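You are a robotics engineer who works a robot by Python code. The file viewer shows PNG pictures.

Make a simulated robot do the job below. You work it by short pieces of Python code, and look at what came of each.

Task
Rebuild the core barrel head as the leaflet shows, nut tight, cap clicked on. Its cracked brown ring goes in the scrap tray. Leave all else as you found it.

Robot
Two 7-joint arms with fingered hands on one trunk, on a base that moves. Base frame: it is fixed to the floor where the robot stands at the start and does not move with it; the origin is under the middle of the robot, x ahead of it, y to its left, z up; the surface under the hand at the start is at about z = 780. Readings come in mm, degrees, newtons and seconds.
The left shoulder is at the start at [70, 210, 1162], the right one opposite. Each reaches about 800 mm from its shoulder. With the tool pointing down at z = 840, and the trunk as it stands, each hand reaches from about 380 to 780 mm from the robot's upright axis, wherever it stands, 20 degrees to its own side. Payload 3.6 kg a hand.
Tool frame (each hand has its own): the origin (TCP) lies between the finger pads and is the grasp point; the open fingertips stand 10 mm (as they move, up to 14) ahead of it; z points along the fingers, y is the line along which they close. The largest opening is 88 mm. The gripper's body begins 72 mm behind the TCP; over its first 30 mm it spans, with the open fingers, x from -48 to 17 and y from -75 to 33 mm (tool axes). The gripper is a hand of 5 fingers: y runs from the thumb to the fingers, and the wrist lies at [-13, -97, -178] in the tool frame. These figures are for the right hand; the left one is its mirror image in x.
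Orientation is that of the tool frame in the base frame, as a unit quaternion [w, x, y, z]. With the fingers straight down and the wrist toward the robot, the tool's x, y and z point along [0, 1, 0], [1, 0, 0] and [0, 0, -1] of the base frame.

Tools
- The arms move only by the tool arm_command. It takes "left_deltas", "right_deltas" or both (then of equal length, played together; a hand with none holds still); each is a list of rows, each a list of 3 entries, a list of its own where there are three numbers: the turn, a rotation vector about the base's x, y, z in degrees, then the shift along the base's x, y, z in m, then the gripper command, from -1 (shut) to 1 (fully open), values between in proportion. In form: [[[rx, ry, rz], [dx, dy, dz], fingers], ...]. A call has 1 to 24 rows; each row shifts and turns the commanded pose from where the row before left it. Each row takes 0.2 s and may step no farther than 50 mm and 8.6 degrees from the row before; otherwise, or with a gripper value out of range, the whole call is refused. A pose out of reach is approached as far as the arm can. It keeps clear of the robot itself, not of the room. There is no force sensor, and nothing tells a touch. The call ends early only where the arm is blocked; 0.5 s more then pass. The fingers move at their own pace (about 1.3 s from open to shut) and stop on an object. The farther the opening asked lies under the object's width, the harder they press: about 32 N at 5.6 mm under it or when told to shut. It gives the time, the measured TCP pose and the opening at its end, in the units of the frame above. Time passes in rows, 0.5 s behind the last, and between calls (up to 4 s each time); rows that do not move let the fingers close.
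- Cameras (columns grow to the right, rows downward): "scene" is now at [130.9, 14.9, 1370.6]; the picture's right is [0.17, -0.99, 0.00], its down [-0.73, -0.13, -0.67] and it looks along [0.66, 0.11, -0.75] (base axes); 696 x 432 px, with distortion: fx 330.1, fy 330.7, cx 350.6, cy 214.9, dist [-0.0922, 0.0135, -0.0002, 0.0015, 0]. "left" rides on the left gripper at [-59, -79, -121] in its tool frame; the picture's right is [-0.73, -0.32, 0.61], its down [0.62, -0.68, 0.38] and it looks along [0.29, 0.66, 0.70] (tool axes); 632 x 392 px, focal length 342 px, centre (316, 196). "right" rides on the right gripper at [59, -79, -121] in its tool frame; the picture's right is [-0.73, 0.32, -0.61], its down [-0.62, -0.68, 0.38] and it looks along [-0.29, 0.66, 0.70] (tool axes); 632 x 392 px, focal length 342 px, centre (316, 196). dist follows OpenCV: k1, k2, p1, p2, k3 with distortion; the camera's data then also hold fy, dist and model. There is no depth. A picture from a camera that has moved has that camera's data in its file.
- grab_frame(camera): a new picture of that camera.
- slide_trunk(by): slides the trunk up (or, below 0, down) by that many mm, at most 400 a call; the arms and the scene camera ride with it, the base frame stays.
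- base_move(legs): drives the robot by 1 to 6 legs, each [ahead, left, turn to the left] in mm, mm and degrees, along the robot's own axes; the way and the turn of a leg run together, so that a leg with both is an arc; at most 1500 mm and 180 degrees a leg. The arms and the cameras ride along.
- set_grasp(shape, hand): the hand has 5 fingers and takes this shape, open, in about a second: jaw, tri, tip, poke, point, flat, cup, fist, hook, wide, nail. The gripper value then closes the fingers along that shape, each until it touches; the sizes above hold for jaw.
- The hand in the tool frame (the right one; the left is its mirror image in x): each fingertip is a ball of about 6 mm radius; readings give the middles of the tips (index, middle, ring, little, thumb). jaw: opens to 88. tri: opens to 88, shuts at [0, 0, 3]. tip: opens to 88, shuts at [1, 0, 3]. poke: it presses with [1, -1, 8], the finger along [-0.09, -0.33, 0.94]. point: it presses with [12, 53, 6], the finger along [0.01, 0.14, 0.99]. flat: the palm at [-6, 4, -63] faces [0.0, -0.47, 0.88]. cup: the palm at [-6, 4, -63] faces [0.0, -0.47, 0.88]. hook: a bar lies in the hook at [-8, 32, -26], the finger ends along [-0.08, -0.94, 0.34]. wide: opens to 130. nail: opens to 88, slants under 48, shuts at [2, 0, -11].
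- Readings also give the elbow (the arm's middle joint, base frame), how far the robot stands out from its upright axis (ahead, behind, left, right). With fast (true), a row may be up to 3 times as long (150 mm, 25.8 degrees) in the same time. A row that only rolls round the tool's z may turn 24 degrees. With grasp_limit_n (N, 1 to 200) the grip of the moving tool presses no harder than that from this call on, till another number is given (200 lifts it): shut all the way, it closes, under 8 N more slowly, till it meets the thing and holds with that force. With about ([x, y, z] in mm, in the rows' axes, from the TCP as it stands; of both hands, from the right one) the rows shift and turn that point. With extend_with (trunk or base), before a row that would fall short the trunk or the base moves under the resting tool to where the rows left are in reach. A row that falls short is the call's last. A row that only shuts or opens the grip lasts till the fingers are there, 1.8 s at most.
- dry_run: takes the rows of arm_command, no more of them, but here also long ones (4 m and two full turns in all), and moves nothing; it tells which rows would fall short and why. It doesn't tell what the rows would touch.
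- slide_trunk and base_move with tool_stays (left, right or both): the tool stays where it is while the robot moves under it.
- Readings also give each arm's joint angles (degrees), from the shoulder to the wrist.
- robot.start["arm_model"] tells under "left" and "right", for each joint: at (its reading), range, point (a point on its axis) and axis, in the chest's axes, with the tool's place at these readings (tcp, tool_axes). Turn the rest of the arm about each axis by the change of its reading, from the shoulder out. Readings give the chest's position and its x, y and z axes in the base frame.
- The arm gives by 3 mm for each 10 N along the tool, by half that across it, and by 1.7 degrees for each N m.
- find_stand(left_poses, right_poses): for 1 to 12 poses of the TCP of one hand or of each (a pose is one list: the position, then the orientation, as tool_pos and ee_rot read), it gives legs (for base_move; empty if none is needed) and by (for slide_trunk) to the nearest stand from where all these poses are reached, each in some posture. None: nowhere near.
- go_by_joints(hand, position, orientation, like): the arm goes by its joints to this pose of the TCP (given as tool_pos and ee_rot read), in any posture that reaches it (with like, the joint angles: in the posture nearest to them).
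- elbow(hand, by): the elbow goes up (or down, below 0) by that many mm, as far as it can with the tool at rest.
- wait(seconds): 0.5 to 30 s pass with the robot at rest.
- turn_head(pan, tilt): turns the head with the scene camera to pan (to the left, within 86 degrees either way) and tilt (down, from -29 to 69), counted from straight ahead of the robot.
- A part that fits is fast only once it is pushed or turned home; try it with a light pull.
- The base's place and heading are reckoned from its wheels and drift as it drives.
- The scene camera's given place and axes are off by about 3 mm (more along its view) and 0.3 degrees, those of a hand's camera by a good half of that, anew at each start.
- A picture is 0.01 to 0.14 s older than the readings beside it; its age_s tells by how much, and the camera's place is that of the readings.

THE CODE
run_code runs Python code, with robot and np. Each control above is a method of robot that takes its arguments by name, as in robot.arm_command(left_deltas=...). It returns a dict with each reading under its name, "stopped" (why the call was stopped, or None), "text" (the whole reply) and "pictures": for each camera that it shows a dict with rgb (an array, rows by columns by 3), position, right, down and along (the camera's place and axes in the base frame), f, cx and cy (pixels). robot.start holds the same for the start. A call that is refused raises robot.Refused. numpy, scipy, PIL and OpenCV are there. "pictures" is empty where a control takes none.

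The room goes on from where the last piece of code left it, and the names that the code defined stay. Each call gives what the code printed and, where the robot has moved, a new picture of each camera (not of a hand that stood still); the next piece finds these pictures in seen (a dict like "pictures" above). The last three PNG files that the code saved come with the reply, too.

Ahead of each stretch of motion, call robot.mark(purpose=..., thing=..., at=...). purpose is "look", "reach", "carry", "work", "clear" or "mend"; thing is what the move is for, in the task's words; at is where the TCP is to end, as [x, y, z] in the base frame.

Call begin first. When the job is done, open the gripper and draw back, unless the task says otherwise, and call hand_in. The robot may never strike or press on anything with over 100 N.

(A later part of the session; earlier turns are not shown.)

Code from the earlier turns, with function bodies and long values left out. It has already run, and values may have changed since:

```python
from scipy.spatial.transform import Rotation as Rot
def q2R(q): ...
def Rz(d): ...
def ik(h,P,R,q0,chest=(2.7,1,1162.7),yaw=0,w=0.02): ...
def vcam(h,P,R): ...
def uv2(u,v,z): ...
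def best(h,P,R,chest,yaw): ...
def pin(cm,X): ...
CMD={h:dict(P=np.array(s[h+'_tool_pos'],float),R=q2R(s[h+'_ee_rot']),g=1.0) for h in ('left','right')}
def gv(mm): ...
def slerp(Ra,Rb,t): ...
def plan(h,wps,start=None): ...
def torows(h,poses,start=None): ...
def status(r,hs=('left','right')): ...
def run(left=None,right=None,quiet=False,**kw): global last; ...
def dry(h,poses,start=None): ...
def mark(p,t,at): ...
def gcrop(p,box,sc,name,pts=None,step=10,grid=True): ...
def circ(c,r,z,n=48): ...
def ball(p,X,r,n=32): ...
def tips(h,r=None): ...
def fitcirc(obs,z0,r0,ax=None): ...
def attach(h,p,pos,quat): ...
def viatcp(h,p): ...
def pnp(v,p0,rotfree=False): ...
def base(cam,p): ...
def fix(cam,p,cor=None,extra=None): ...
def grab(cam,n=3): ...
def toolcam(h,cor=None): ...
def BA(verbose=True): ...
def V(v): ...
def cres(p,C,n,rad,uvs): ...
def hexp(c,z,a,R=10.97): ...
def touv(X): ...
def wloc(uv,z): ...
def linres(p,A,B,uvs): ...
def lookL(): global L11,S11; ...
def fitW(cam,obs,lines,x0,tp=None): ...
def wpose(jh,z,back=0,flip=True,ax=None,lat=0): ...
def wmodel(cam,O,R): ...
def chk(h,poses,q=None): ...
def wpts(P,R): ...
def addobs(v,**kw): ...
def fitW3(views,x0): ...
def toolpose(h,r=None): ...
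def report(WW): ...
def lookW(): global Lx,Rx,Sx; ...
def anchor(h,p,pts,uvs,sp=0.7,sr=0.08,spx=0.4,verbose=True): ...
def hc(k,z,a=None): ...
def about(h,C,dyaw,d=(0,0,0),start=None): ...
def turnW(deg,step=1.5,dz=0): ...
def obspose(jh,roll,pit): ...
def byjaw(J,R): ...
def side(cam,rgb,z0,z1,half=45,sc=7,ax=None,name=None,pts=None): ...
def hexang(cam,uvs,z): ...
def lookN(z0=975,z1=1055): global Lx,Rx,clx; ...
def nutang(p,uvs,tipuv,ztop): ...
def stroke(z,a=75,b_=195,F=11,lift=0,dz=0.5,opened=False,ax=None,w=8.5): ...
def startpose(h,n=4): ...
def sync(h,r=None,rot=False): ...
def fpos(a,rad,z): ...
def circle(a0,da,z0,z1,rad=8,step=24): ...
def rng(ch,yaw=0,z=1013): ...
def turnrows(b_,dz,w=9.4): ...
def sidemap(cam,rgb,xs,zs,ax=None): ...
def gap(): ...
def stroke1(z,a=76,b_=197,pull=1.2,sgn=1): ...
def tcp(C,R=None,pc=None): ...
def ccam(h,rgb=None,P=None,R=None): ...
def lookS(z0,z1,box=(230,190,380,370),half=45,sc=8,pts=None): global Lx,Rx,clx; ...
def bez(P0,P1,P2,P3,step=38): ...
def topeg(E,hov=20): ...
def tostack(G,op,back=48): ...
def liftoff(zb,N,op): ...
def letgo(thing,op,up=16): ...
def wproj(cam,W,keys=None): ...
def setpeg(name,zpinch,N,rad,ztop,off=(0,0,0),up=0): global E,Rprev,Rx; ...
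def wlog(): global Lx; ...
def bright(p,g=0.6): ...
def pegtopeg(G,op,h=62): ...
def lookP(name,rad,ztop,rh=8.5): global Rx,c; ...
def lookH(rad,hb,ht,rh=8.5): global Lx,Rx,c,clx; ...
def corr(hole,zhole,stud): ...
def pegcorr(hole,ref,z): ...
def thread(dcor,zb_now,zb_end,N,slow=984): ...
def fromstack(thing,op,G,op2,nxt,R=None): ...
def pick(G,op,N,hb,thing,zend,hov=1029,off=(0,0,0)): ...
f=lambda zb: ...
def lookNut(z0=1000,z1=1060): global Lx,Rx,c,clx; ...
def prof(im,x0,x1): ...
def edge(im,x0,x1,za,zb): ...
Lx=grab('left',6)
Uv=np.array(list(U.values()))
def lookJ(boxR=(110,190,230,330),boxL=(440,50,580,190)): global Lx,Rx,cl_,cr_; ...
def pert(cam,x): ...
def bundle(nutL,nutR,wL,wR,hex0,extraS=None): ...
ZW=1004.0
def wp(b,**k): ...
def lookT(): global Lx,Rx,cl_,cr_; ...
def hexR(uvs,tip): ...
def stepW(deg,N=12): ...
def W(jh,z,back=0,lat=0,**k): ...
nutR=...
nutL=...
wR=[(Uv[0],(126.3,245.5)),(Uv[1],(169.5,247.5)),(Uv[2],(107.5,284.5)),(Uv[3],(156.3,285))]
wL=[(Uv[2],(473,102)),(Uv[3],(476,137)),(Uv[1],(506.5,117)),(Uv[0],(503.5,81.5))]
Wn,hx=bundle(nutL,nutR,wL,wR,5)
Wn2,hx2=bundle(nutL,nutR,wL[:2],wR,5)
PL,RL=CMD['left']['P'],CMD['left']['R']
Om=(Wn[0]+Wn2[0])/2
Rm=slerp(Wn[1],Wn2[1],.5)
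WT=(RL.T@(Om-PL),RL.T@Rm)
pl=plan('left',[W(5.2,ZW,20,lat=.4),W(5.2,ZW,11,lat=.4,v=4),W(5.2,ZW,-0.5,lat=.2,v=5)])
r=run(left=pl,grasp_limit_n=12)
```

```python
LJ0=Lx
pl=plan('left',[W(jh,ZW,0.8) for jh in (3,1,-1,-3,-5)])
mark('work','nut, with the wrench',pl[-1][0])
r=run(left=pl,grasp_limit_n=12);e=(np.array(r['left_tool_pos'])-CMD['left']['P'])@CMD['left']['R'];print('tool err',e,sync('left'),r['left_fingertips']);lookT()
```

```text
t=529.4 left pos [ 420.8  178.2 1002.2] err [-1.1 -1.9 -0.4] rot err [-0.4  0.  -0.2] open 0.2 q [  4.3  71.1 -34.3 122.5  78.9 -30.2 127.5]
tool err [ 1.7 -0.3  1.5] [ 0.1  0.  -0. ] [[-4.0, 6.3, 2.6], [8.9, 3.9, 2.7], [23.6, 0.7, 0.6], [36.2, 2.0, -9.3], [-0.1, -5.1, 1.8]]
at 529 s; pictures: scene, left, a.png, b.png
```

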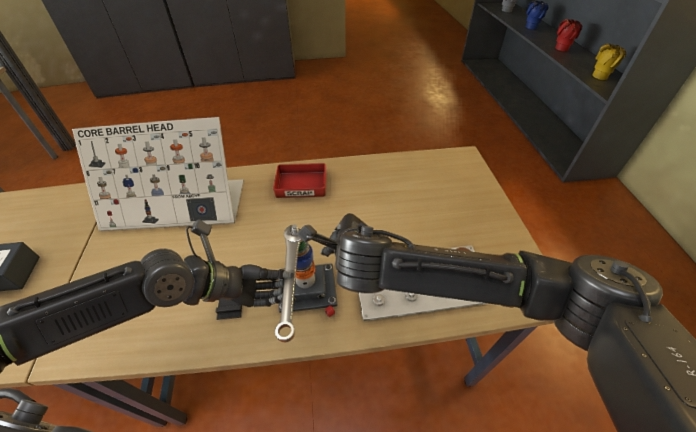

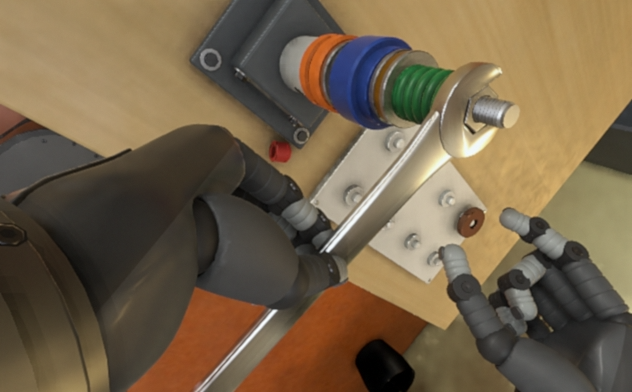

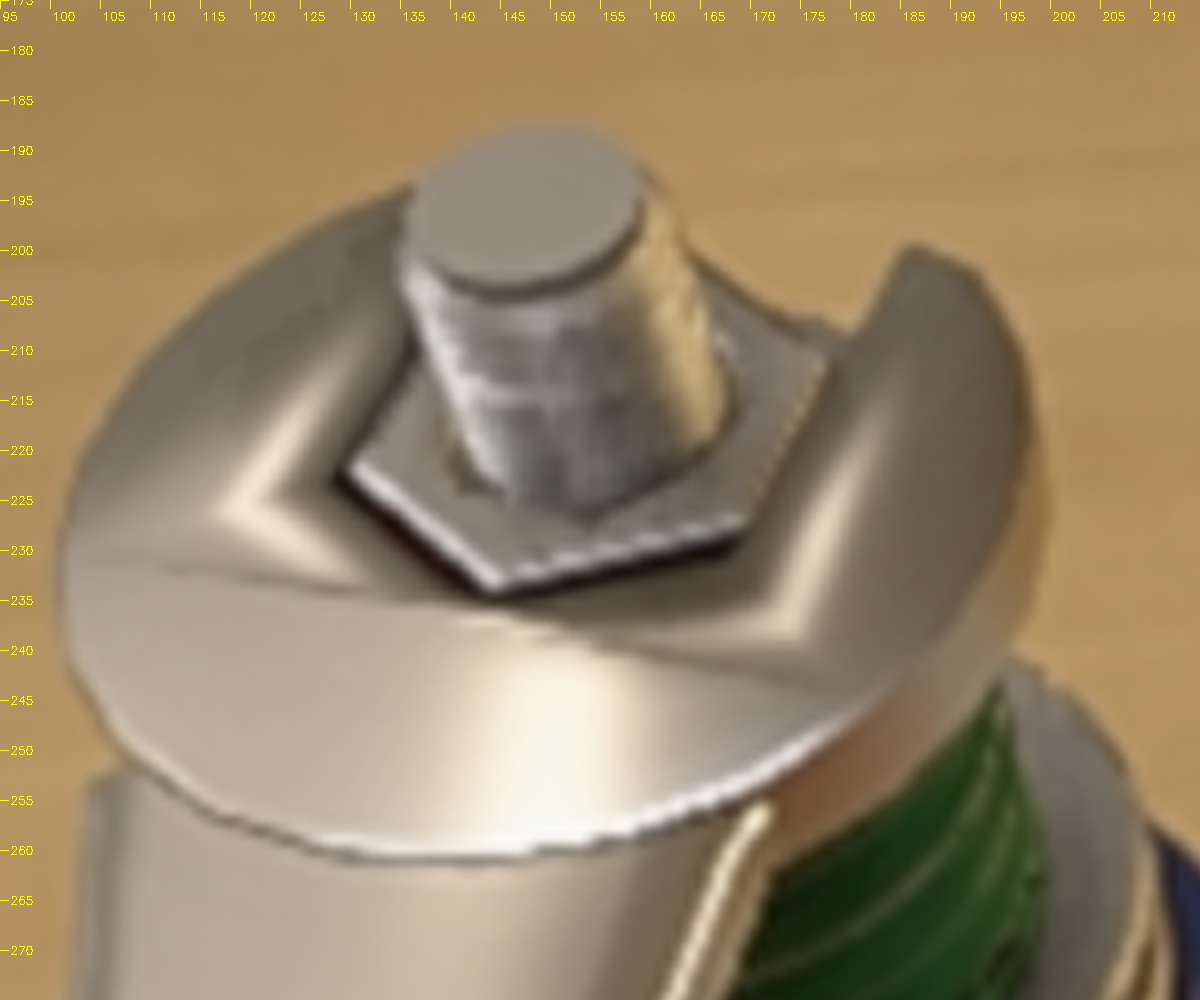

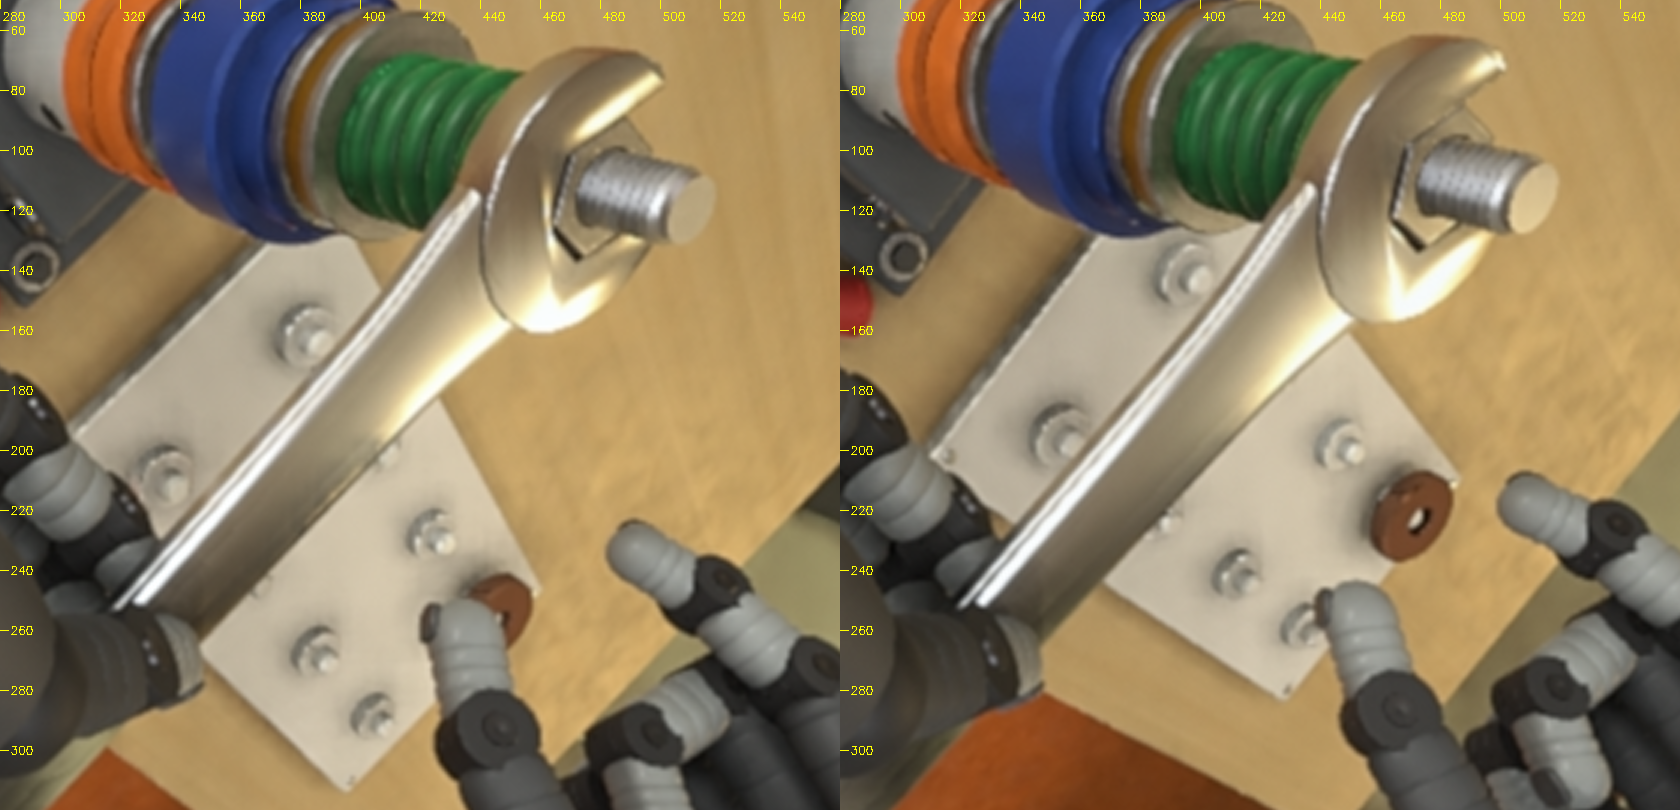

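```python
hexR([(130,221.3),(144.5,233),(169,226.8),(177.5,211)],(147.5,195.8))
stepW(-8)
```

```text
edges [58.5 58.8 56.6] radial [58.7 57.8 58.5 55.4] mean 58.0 57.6
t=530.7 left pos [ 421.   190.  1002.6] err [-0.4 -3.8  0. ] rot err [-0.6  0.2 -0. ] open 0.2 q [  6.   71.2 -32.9 116.9  97.8 -36.3 105.3]
tool err [ 0.9 -0.7  3.6] [-0. -0.  0.] [[-4.0, 6.3, 2.6], [8.9, 3.9, 2.7], [23.6, 0.7, 0.6], [36.2, 2.0, -9.3], [-0.1, -5.1, 1.8]]
at 531 s; pictures: scene, left, a.png, b.png
```

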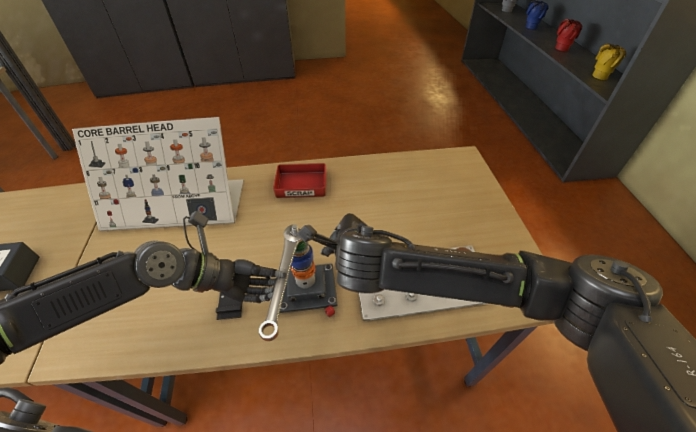

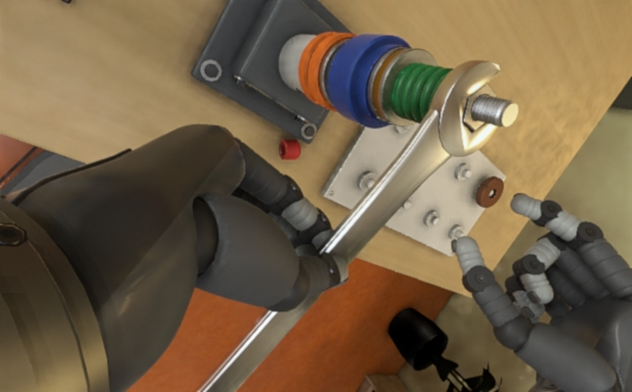

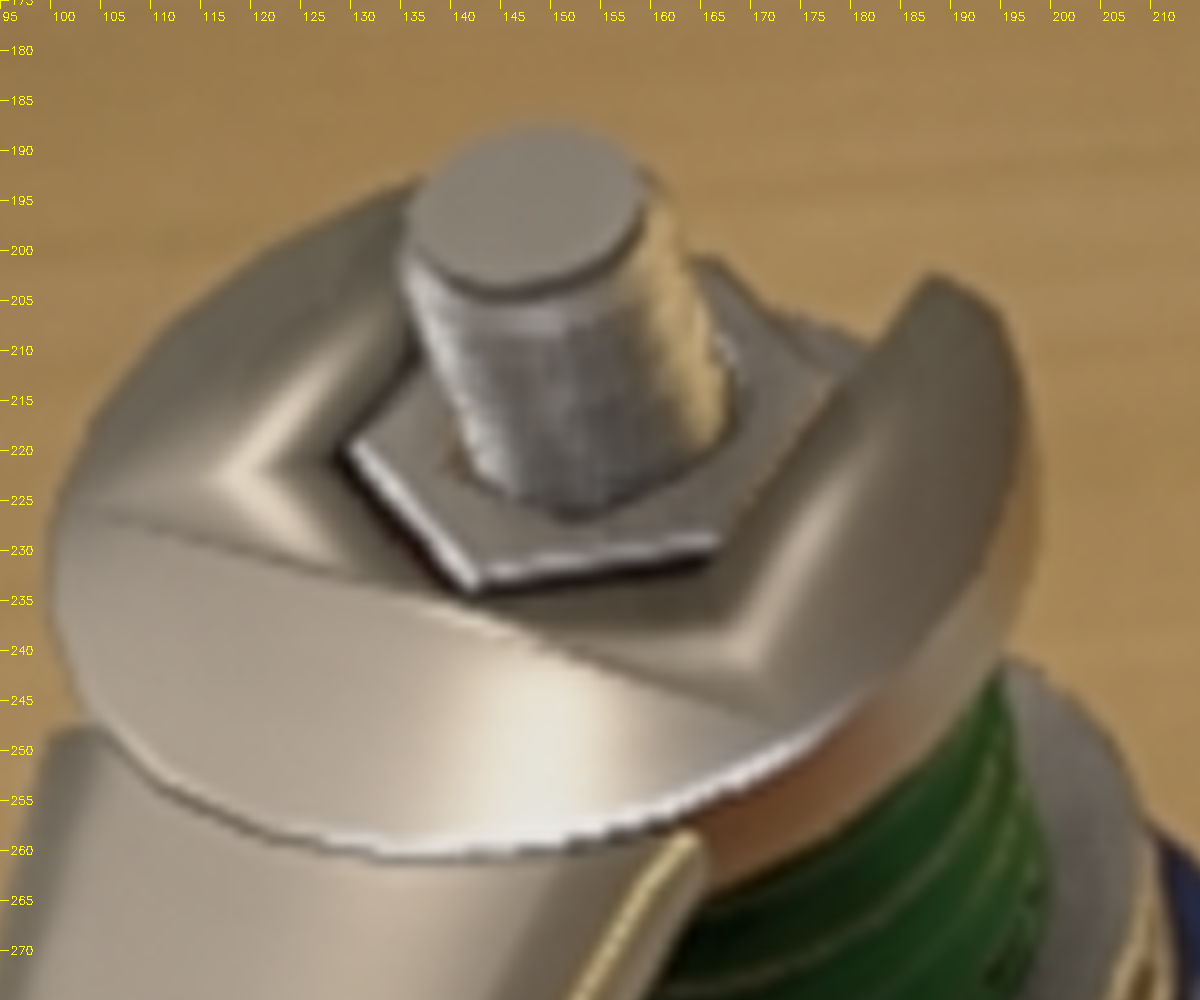

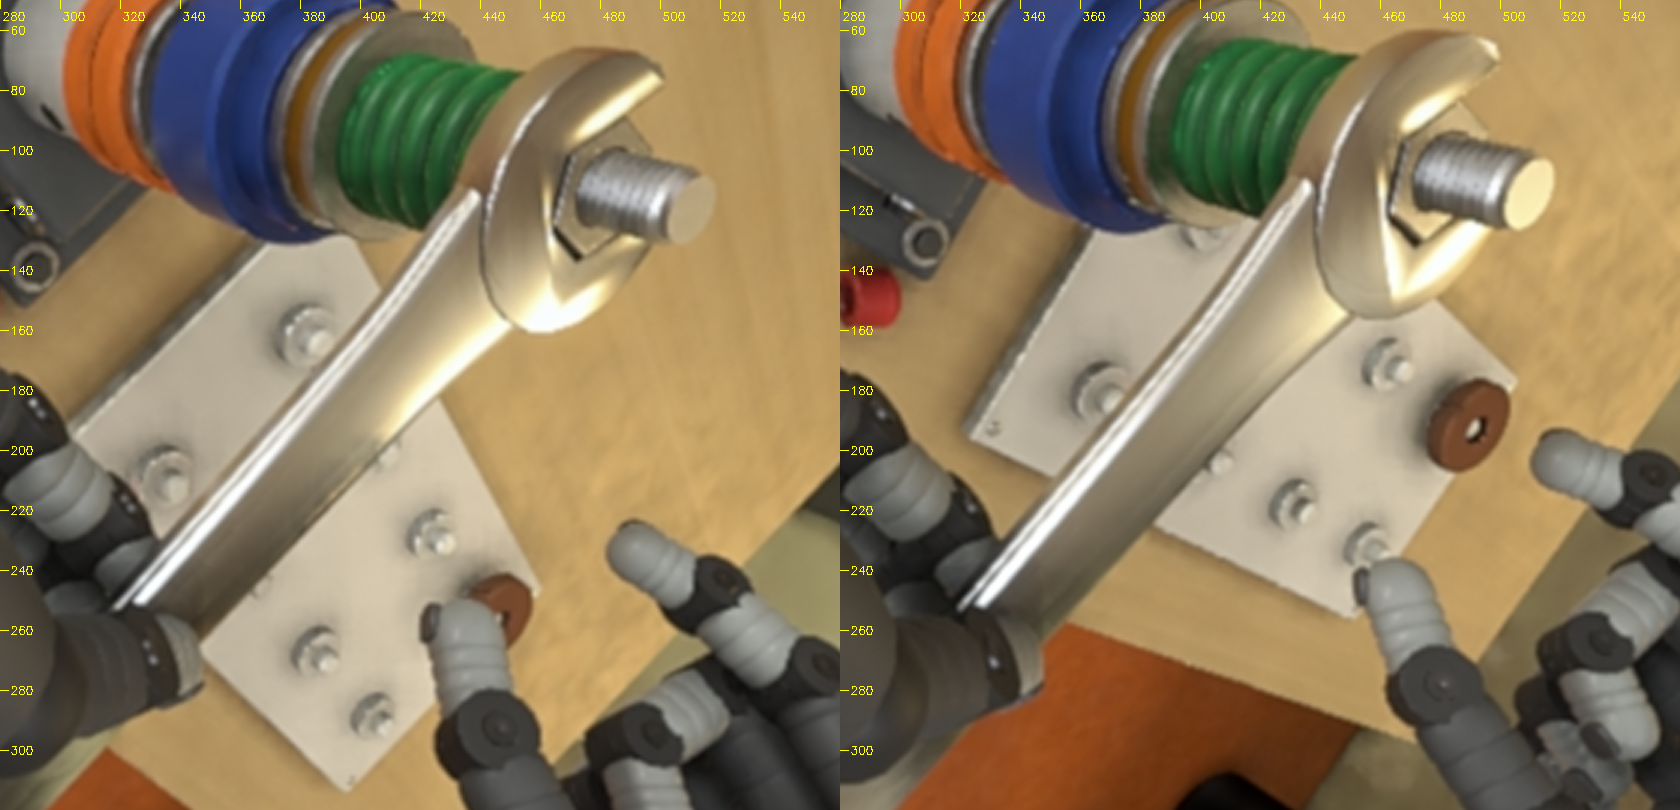

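```python
hexR([(130.3,219.8),(142.3,232.8),(166.5,229),(177,214),(166,201)],(147.5,195.8))
Lprev=Lx
stepW(-5)
```

```text
edges [52.1 51.2 50.2 47.7] radial [53.9 52.5 50.2 44.9 48.7] mean 50.3 50.1
t=531.7 left pos [ 421.5  200.2 1002.2] err [-0.4 -2.  -0.4] rot err [-0.6  0.  -0.1] open 0.2 q [  7.   70.  -31.3 112.8 104.8 -42.6  95. ]
tool err [ 0.6 -0.   2. ] [-0.1 -0.1  0. ] [[-4.0, 6.3, 2.6], [8.9, 3.9, 2.7], [23.6, 0.7, 0.6], [36.2, 2.0, -9.3], [-0.1, -5.1, 1.8]]
at 532 s; pictures: scene, left, a.png, b.png
```

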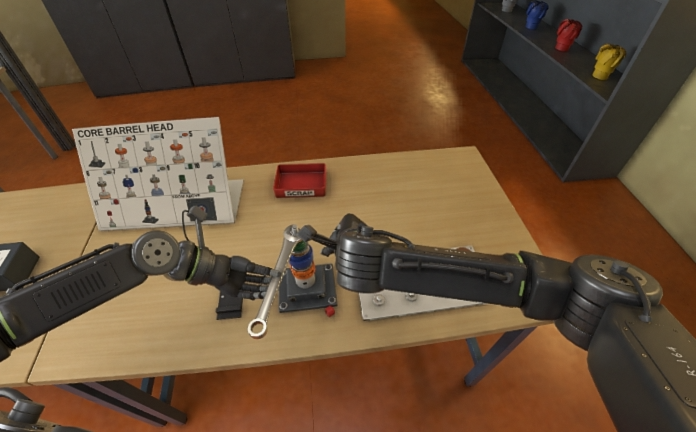

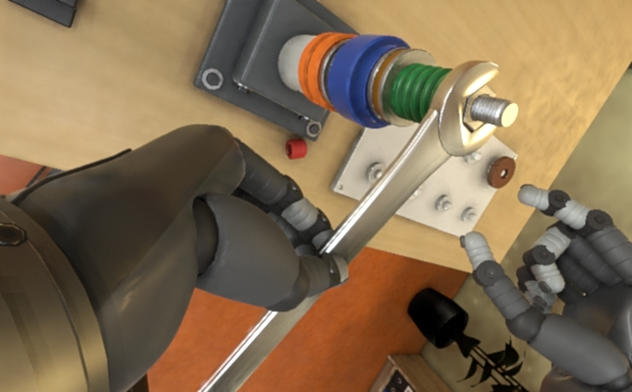

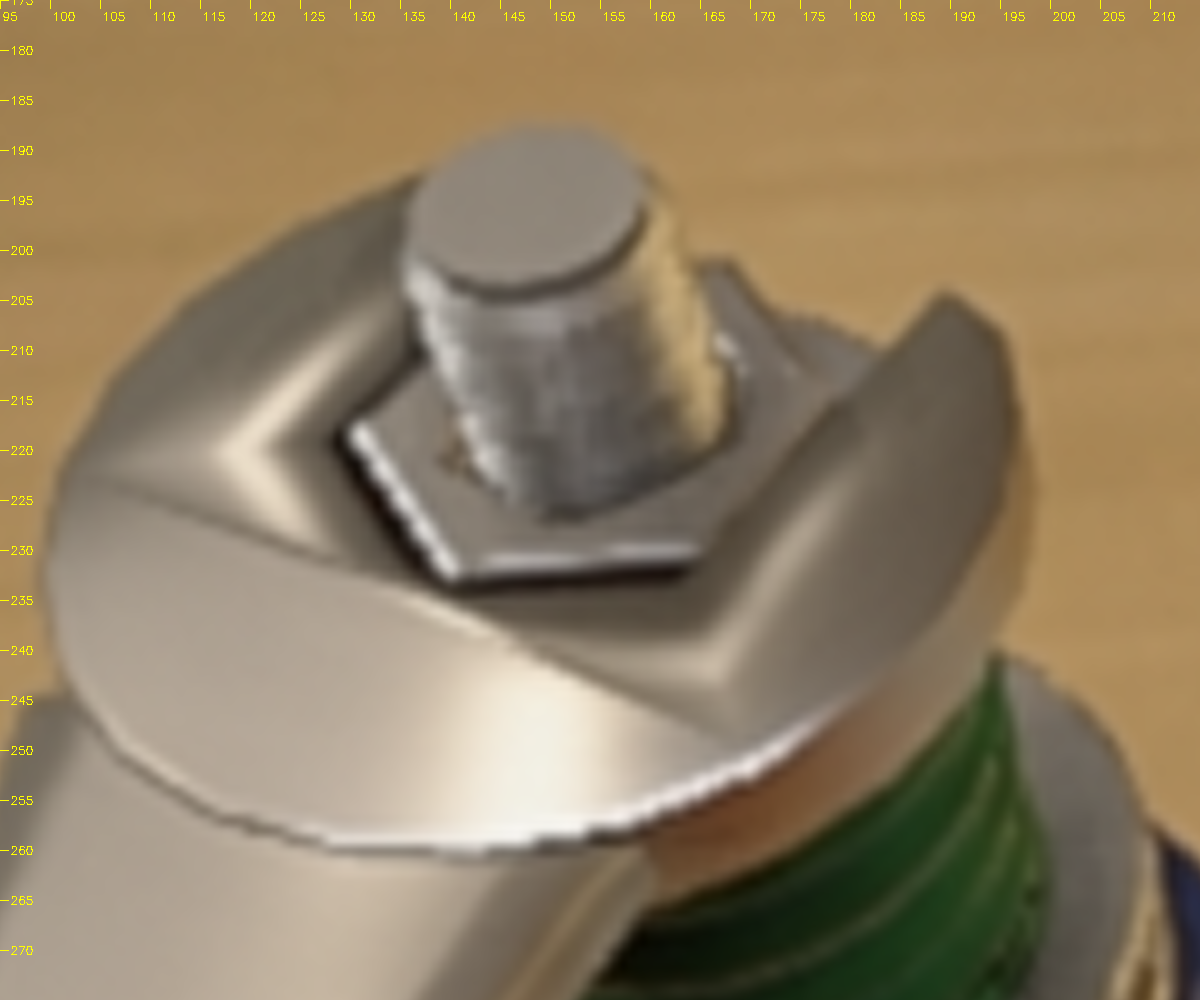

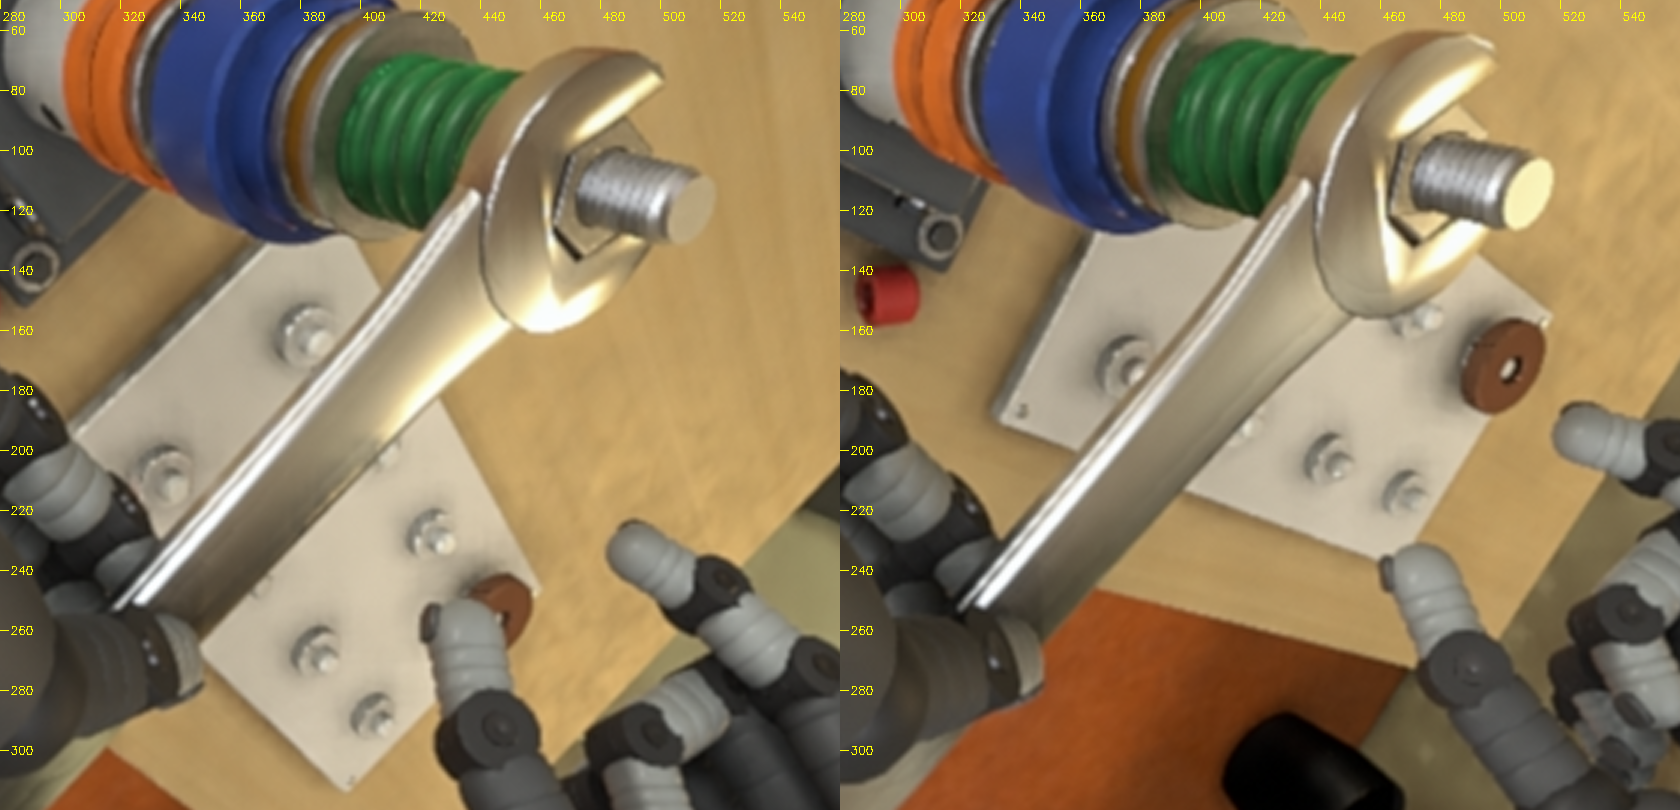

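```python
hexR([(130.6,217.8),(140.3,232),(164.7,230),(176.5,215.5),(167.5,201.3)],(147.7,195.8))
import cv2
def edge(im): 
    g=cv2.GaussianBlur(np.asarray(im,np.float32),(0,0),0.8);return g
def shiftL(A,B,box=(330,40,450,130)):
    x0,y0,x1,y1=box;T=edge(A)[y0:y1,x0:x1];S=edge(B)[y0-25:y1+25,x0-25:x1+25]
    m=cv2.matchTemplate(S,T,cv2.TM_CCOEFF_NORMED);j,i=np.unravel_index(m.argmax(),m.shape);return i-25,j-25,round(float(m.max()),2)
Lb=Lx
for k in range(4):
    pl=turnW(-6,2.0);mark('work','nut, with the wrench',pl[-1][0])
    r=run(left=pl,grasp_limit_n=12,quiet=True);e=(np.array(r['left_tool_pos'])-CMD['left']['P'])@CMD['left']['R']
    er=np.degrees(Rot.from_matrix(q2R(r['left_ee_rot'])@CMD['left']['R'].T).as_rotvec())
    sync('left');Lx=grab('left',3);s=shiftL(Lb['rgb'],Lx['rgb'],(345,45,440,125))
    print(k,'lag',e,er,'shift',s,r['left_fingertips'][4])
    if e[2]>4.2 or np.hypot(*s[:2])>3.5 or r['stopped']: break
PL,RL=CMD['left']['P'],CMD['left']['R'];report((PL+RL@WT[0],RL@WT[1]))
lookT()
```

```text
edges [46.1 45.4 46.  41.8] radial [47.2 46.4 45.1 39.6 44.8] mean 44.8 44.6
0 lag [ 0.1 -1.2  1.6] [-0.5  0.1 -0.2] shift (np.int64(0), np.int64(1), 0.98) [-0.1, -5.1, 1.8]
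1 lag [ 1.5 -1.7  1.1] [-0.6 -0.   0.1] shift (np.int64(-1), np.int64(1), 0.96) [-0.1, -5.1, 1.8]
2 lag [ 1.2 -0.2  2.3] [-0.5  0.2 -0.1] shift (np.int64(-1), np.int64(0), 0.94) [-0.1, -5.1, 1.8]
3 lag [ 2.2 -1.4  3.9] [-0.4  0.5 -0.3] shift (np.int64(-1), np.int64(-1), 0.92) [-0.1, -5.1, 1.8]
jaw centre [ 518.4  192.3 1003.9] heading -43.0 pitch -0.0 roll 0.0 axis ahead/left of jaw [0.7 0.1]
at 536 s; pictures: scene, left, a.png, b.png
```

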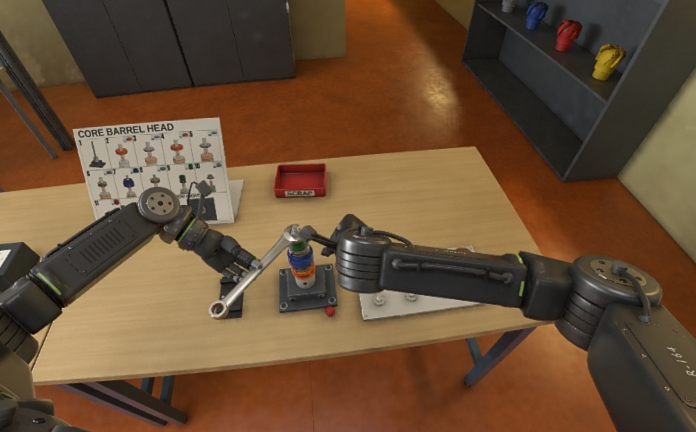

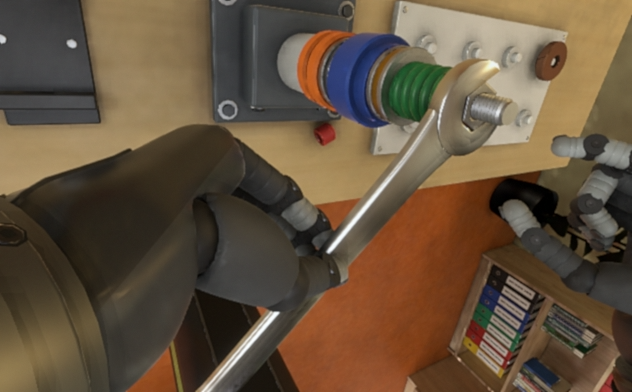

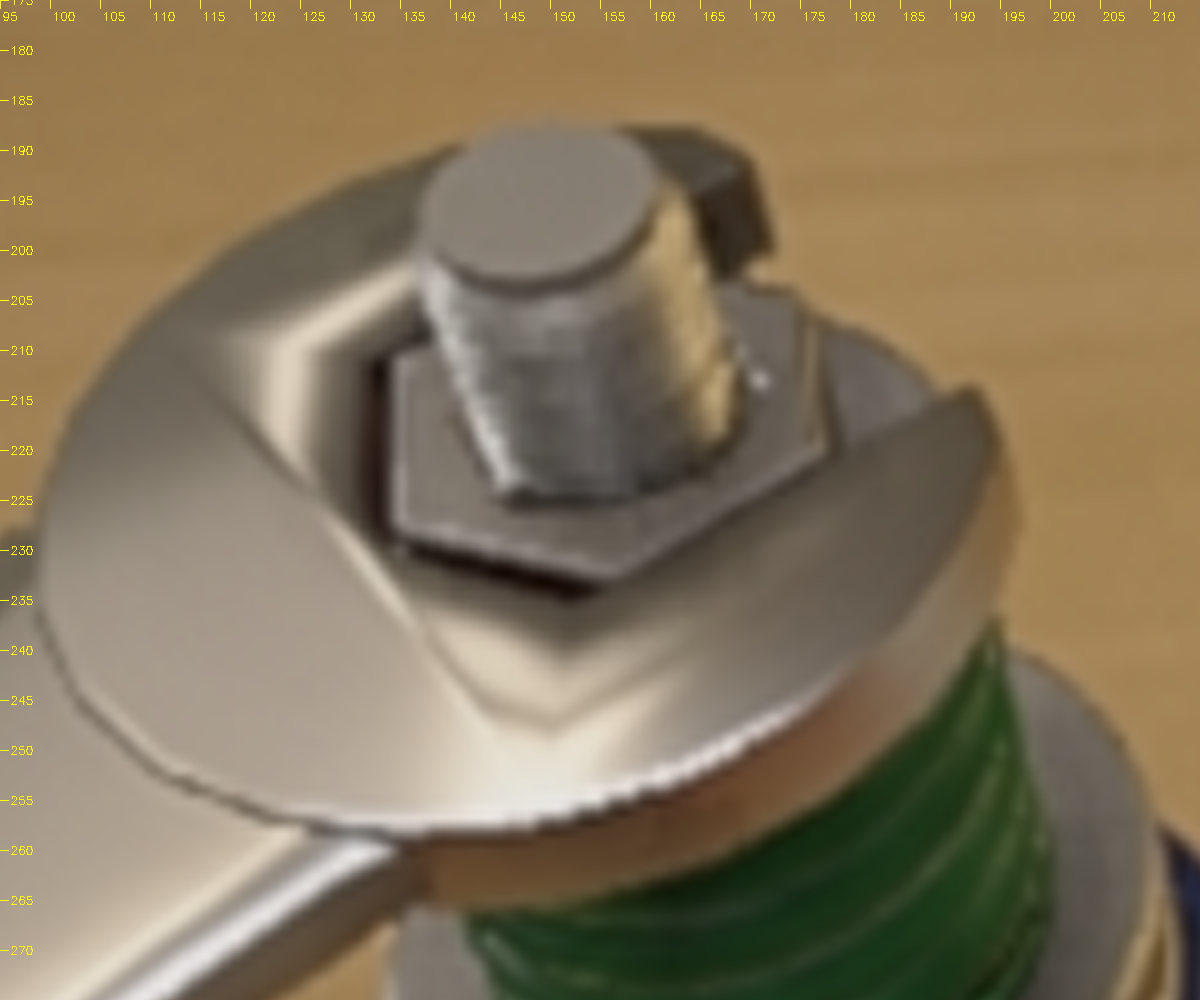

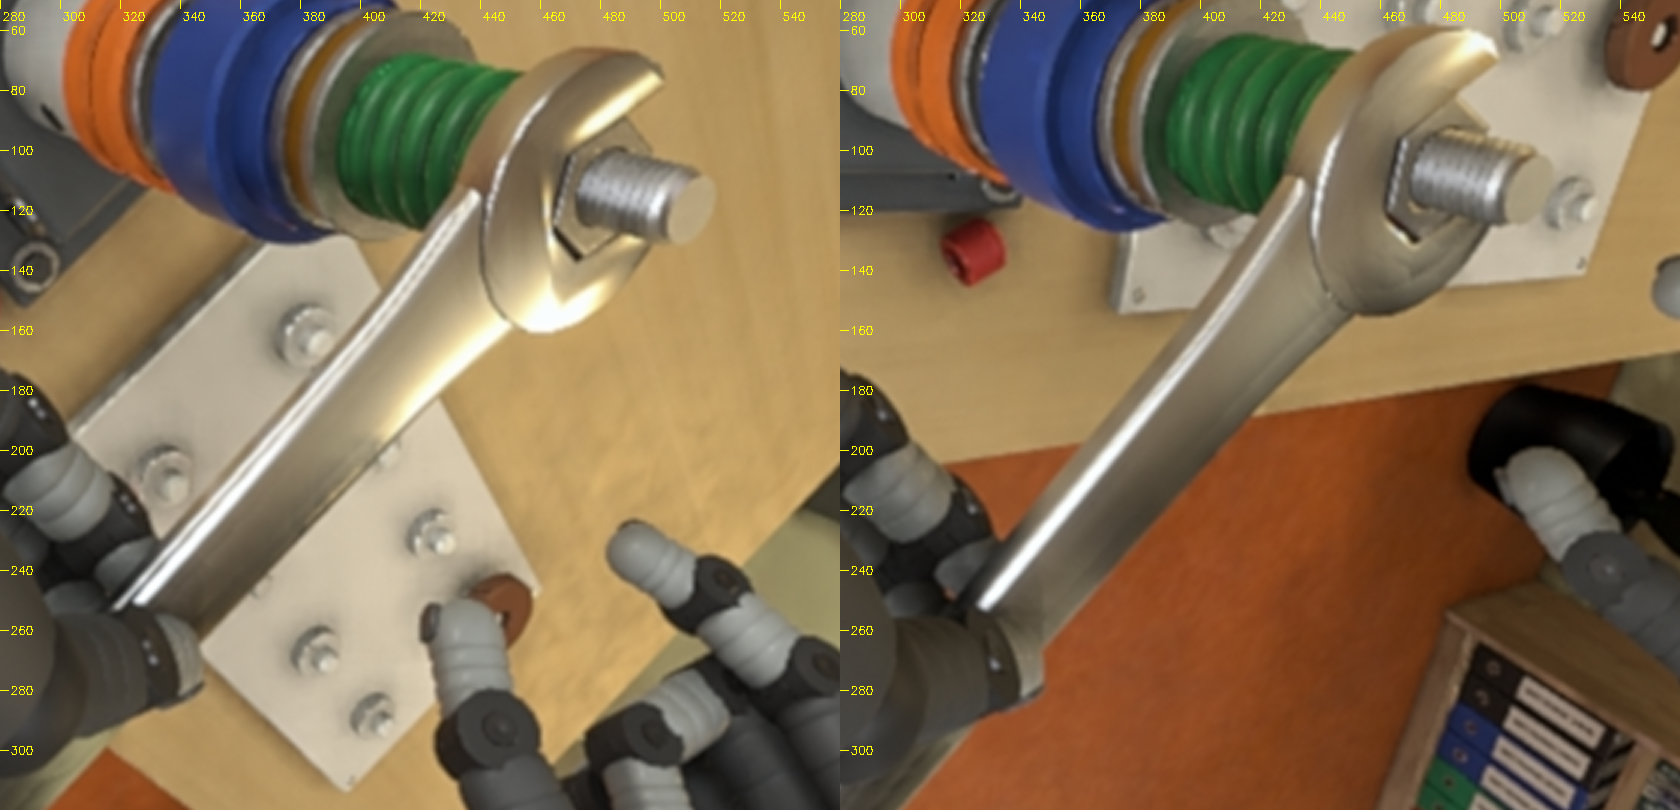

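```python
hexR([(134.3,210.7),(135,227.7),(156,231.8),(177,219.5),(175,204.5)],(149,195.5))
Lprev=Lx
stepW(-5)
print(shiftL(Lprev['rgb'],Lx['rgb'],(345,45,440,125)))
```

```text
edges [24.5 25.3 21.5 24.3] radial [24.3 24.2 21.5 24.8 21.6] mean 23.9 23.3
t=537.6 left pos [ 435.6  245.4 1002.5] err [-3.4 -2.6 -0. ] rot err [-0.6  0.4 -0.1] open 0.2 q [ 32.4  59.7 -43.9  83.9 116.  -79.2  62.3]
tool err [ 1.9 -1.   3.7] [-0.1 -0.1  0. ] [[-4.0, 6.3, 2.6], [8.9, 3.9, 2.7], [24.3, 1.0, 0.7], [36.2, 2.0, -9.3], [-0.1, -5.1, 1.8]]
(np.int64(0), np.int64(0), 0.99)
at 538 s; pictures: scene, left, a.png, b.png
```

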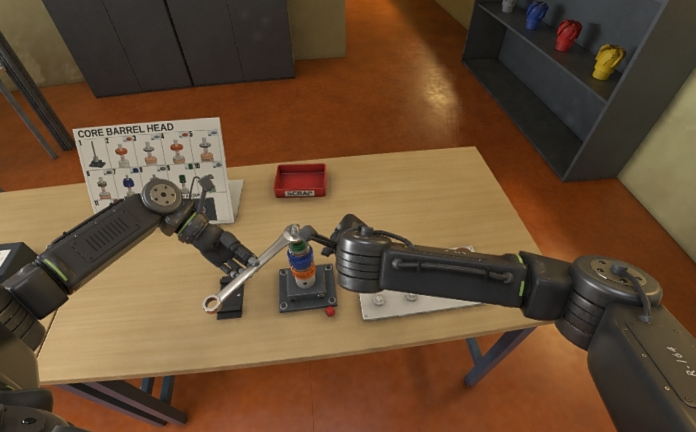

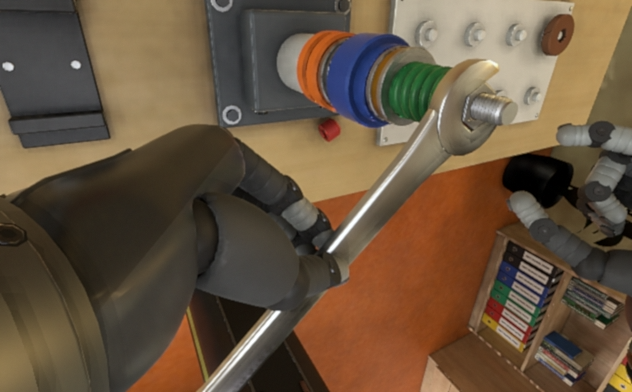

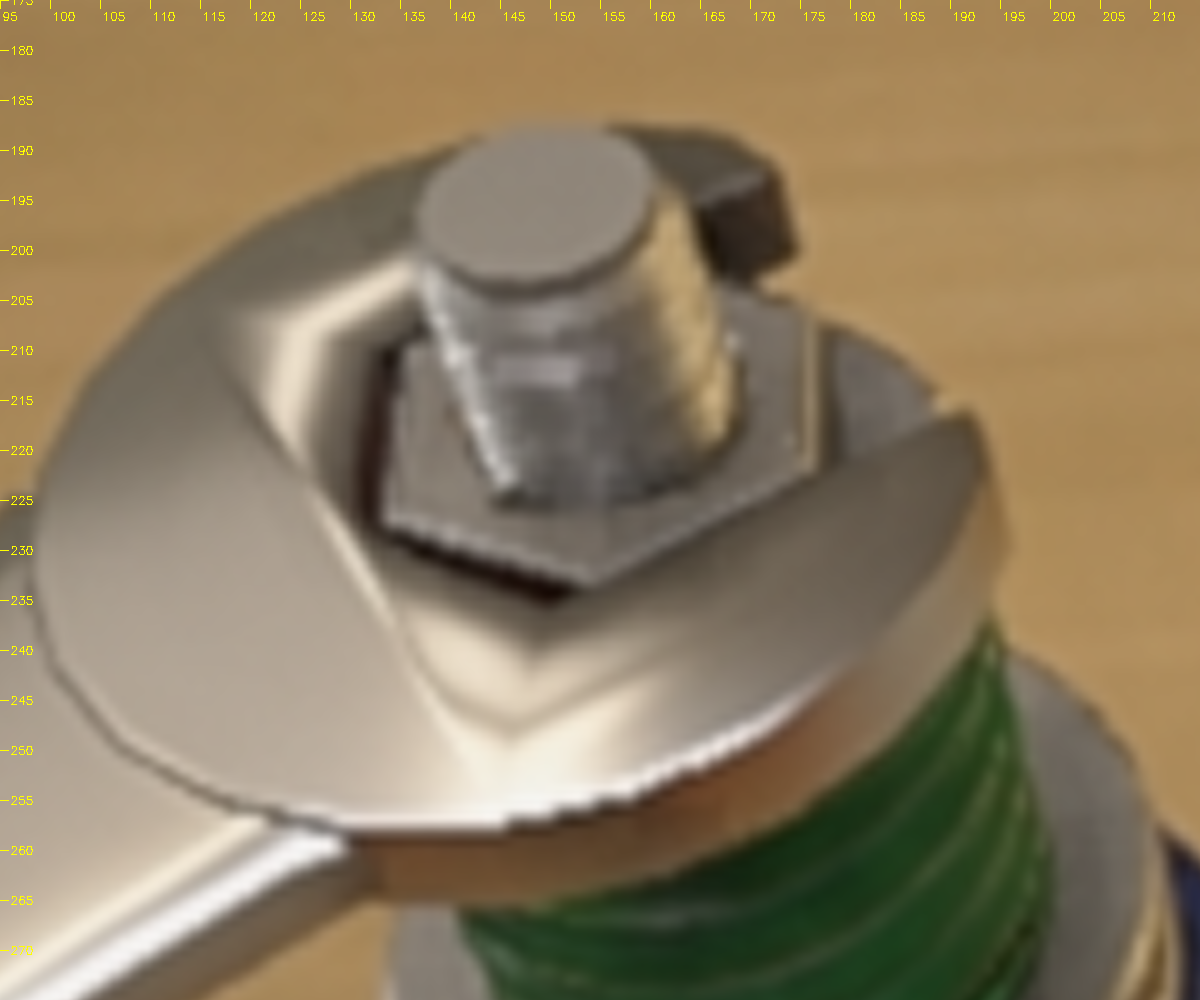

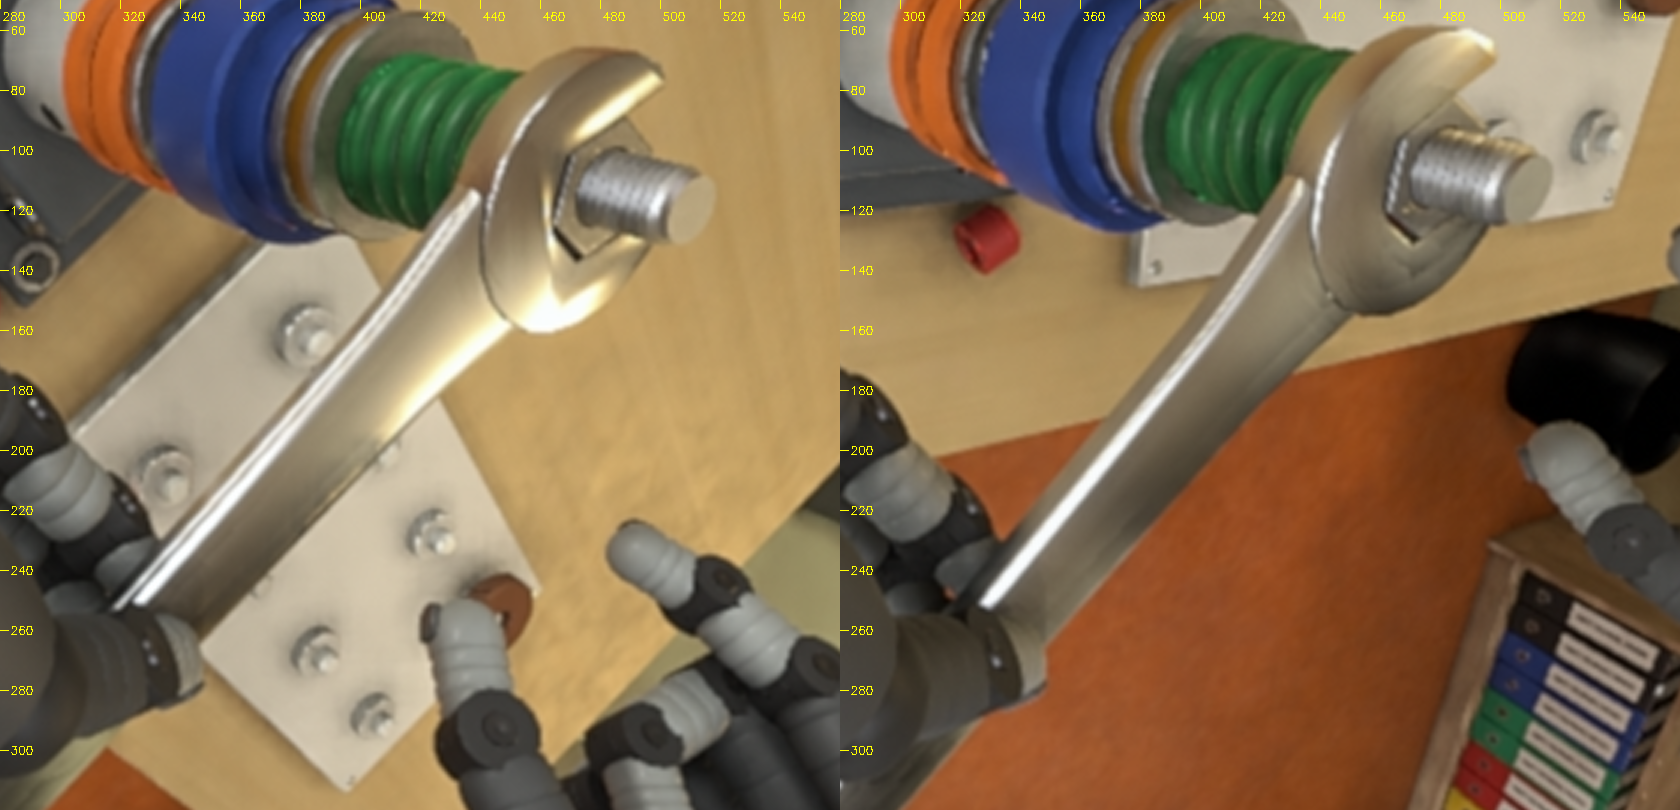

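```python
hexR([(135.3,209.5),(133.5,226.6),(154,232.3),(176,221.3),(176,205.7)],(148.7,195.5))
Lprev=Lx
stepW(-5)
print(shiftL(Lprev['rgb'],Lx['rgb'],(345,45,440,125)))
```

```text
edges [18.7 20.3 16.4 18.9] radial [19.8 19.2 17.4 18.9 15.7] mean 18.6 18.2
t=538.7 left pos [ 442.5  253.4 1002.2] err [-1.6 -1.2 -0.4] rot err [-0.6  0.3  0. ] open 0.2 q [ 44.3  59.9 -59.   78.  121.9 -80.3  55. ]
tool err [ 0.8 -0.1  1.8] [ 0.1  0.  -0.1] [[-4.0, 6.3, 2.6], [8.9, 3.9, 2.7], [23.1, 0.2, 0.5], [36.2, 2.0, -9.3], [-0.1, -5.1, 1.8]]
(np.int64(0), np.int64(2), 0.99)
at 539 s; pictures: scene, left, a.png, b.png
```

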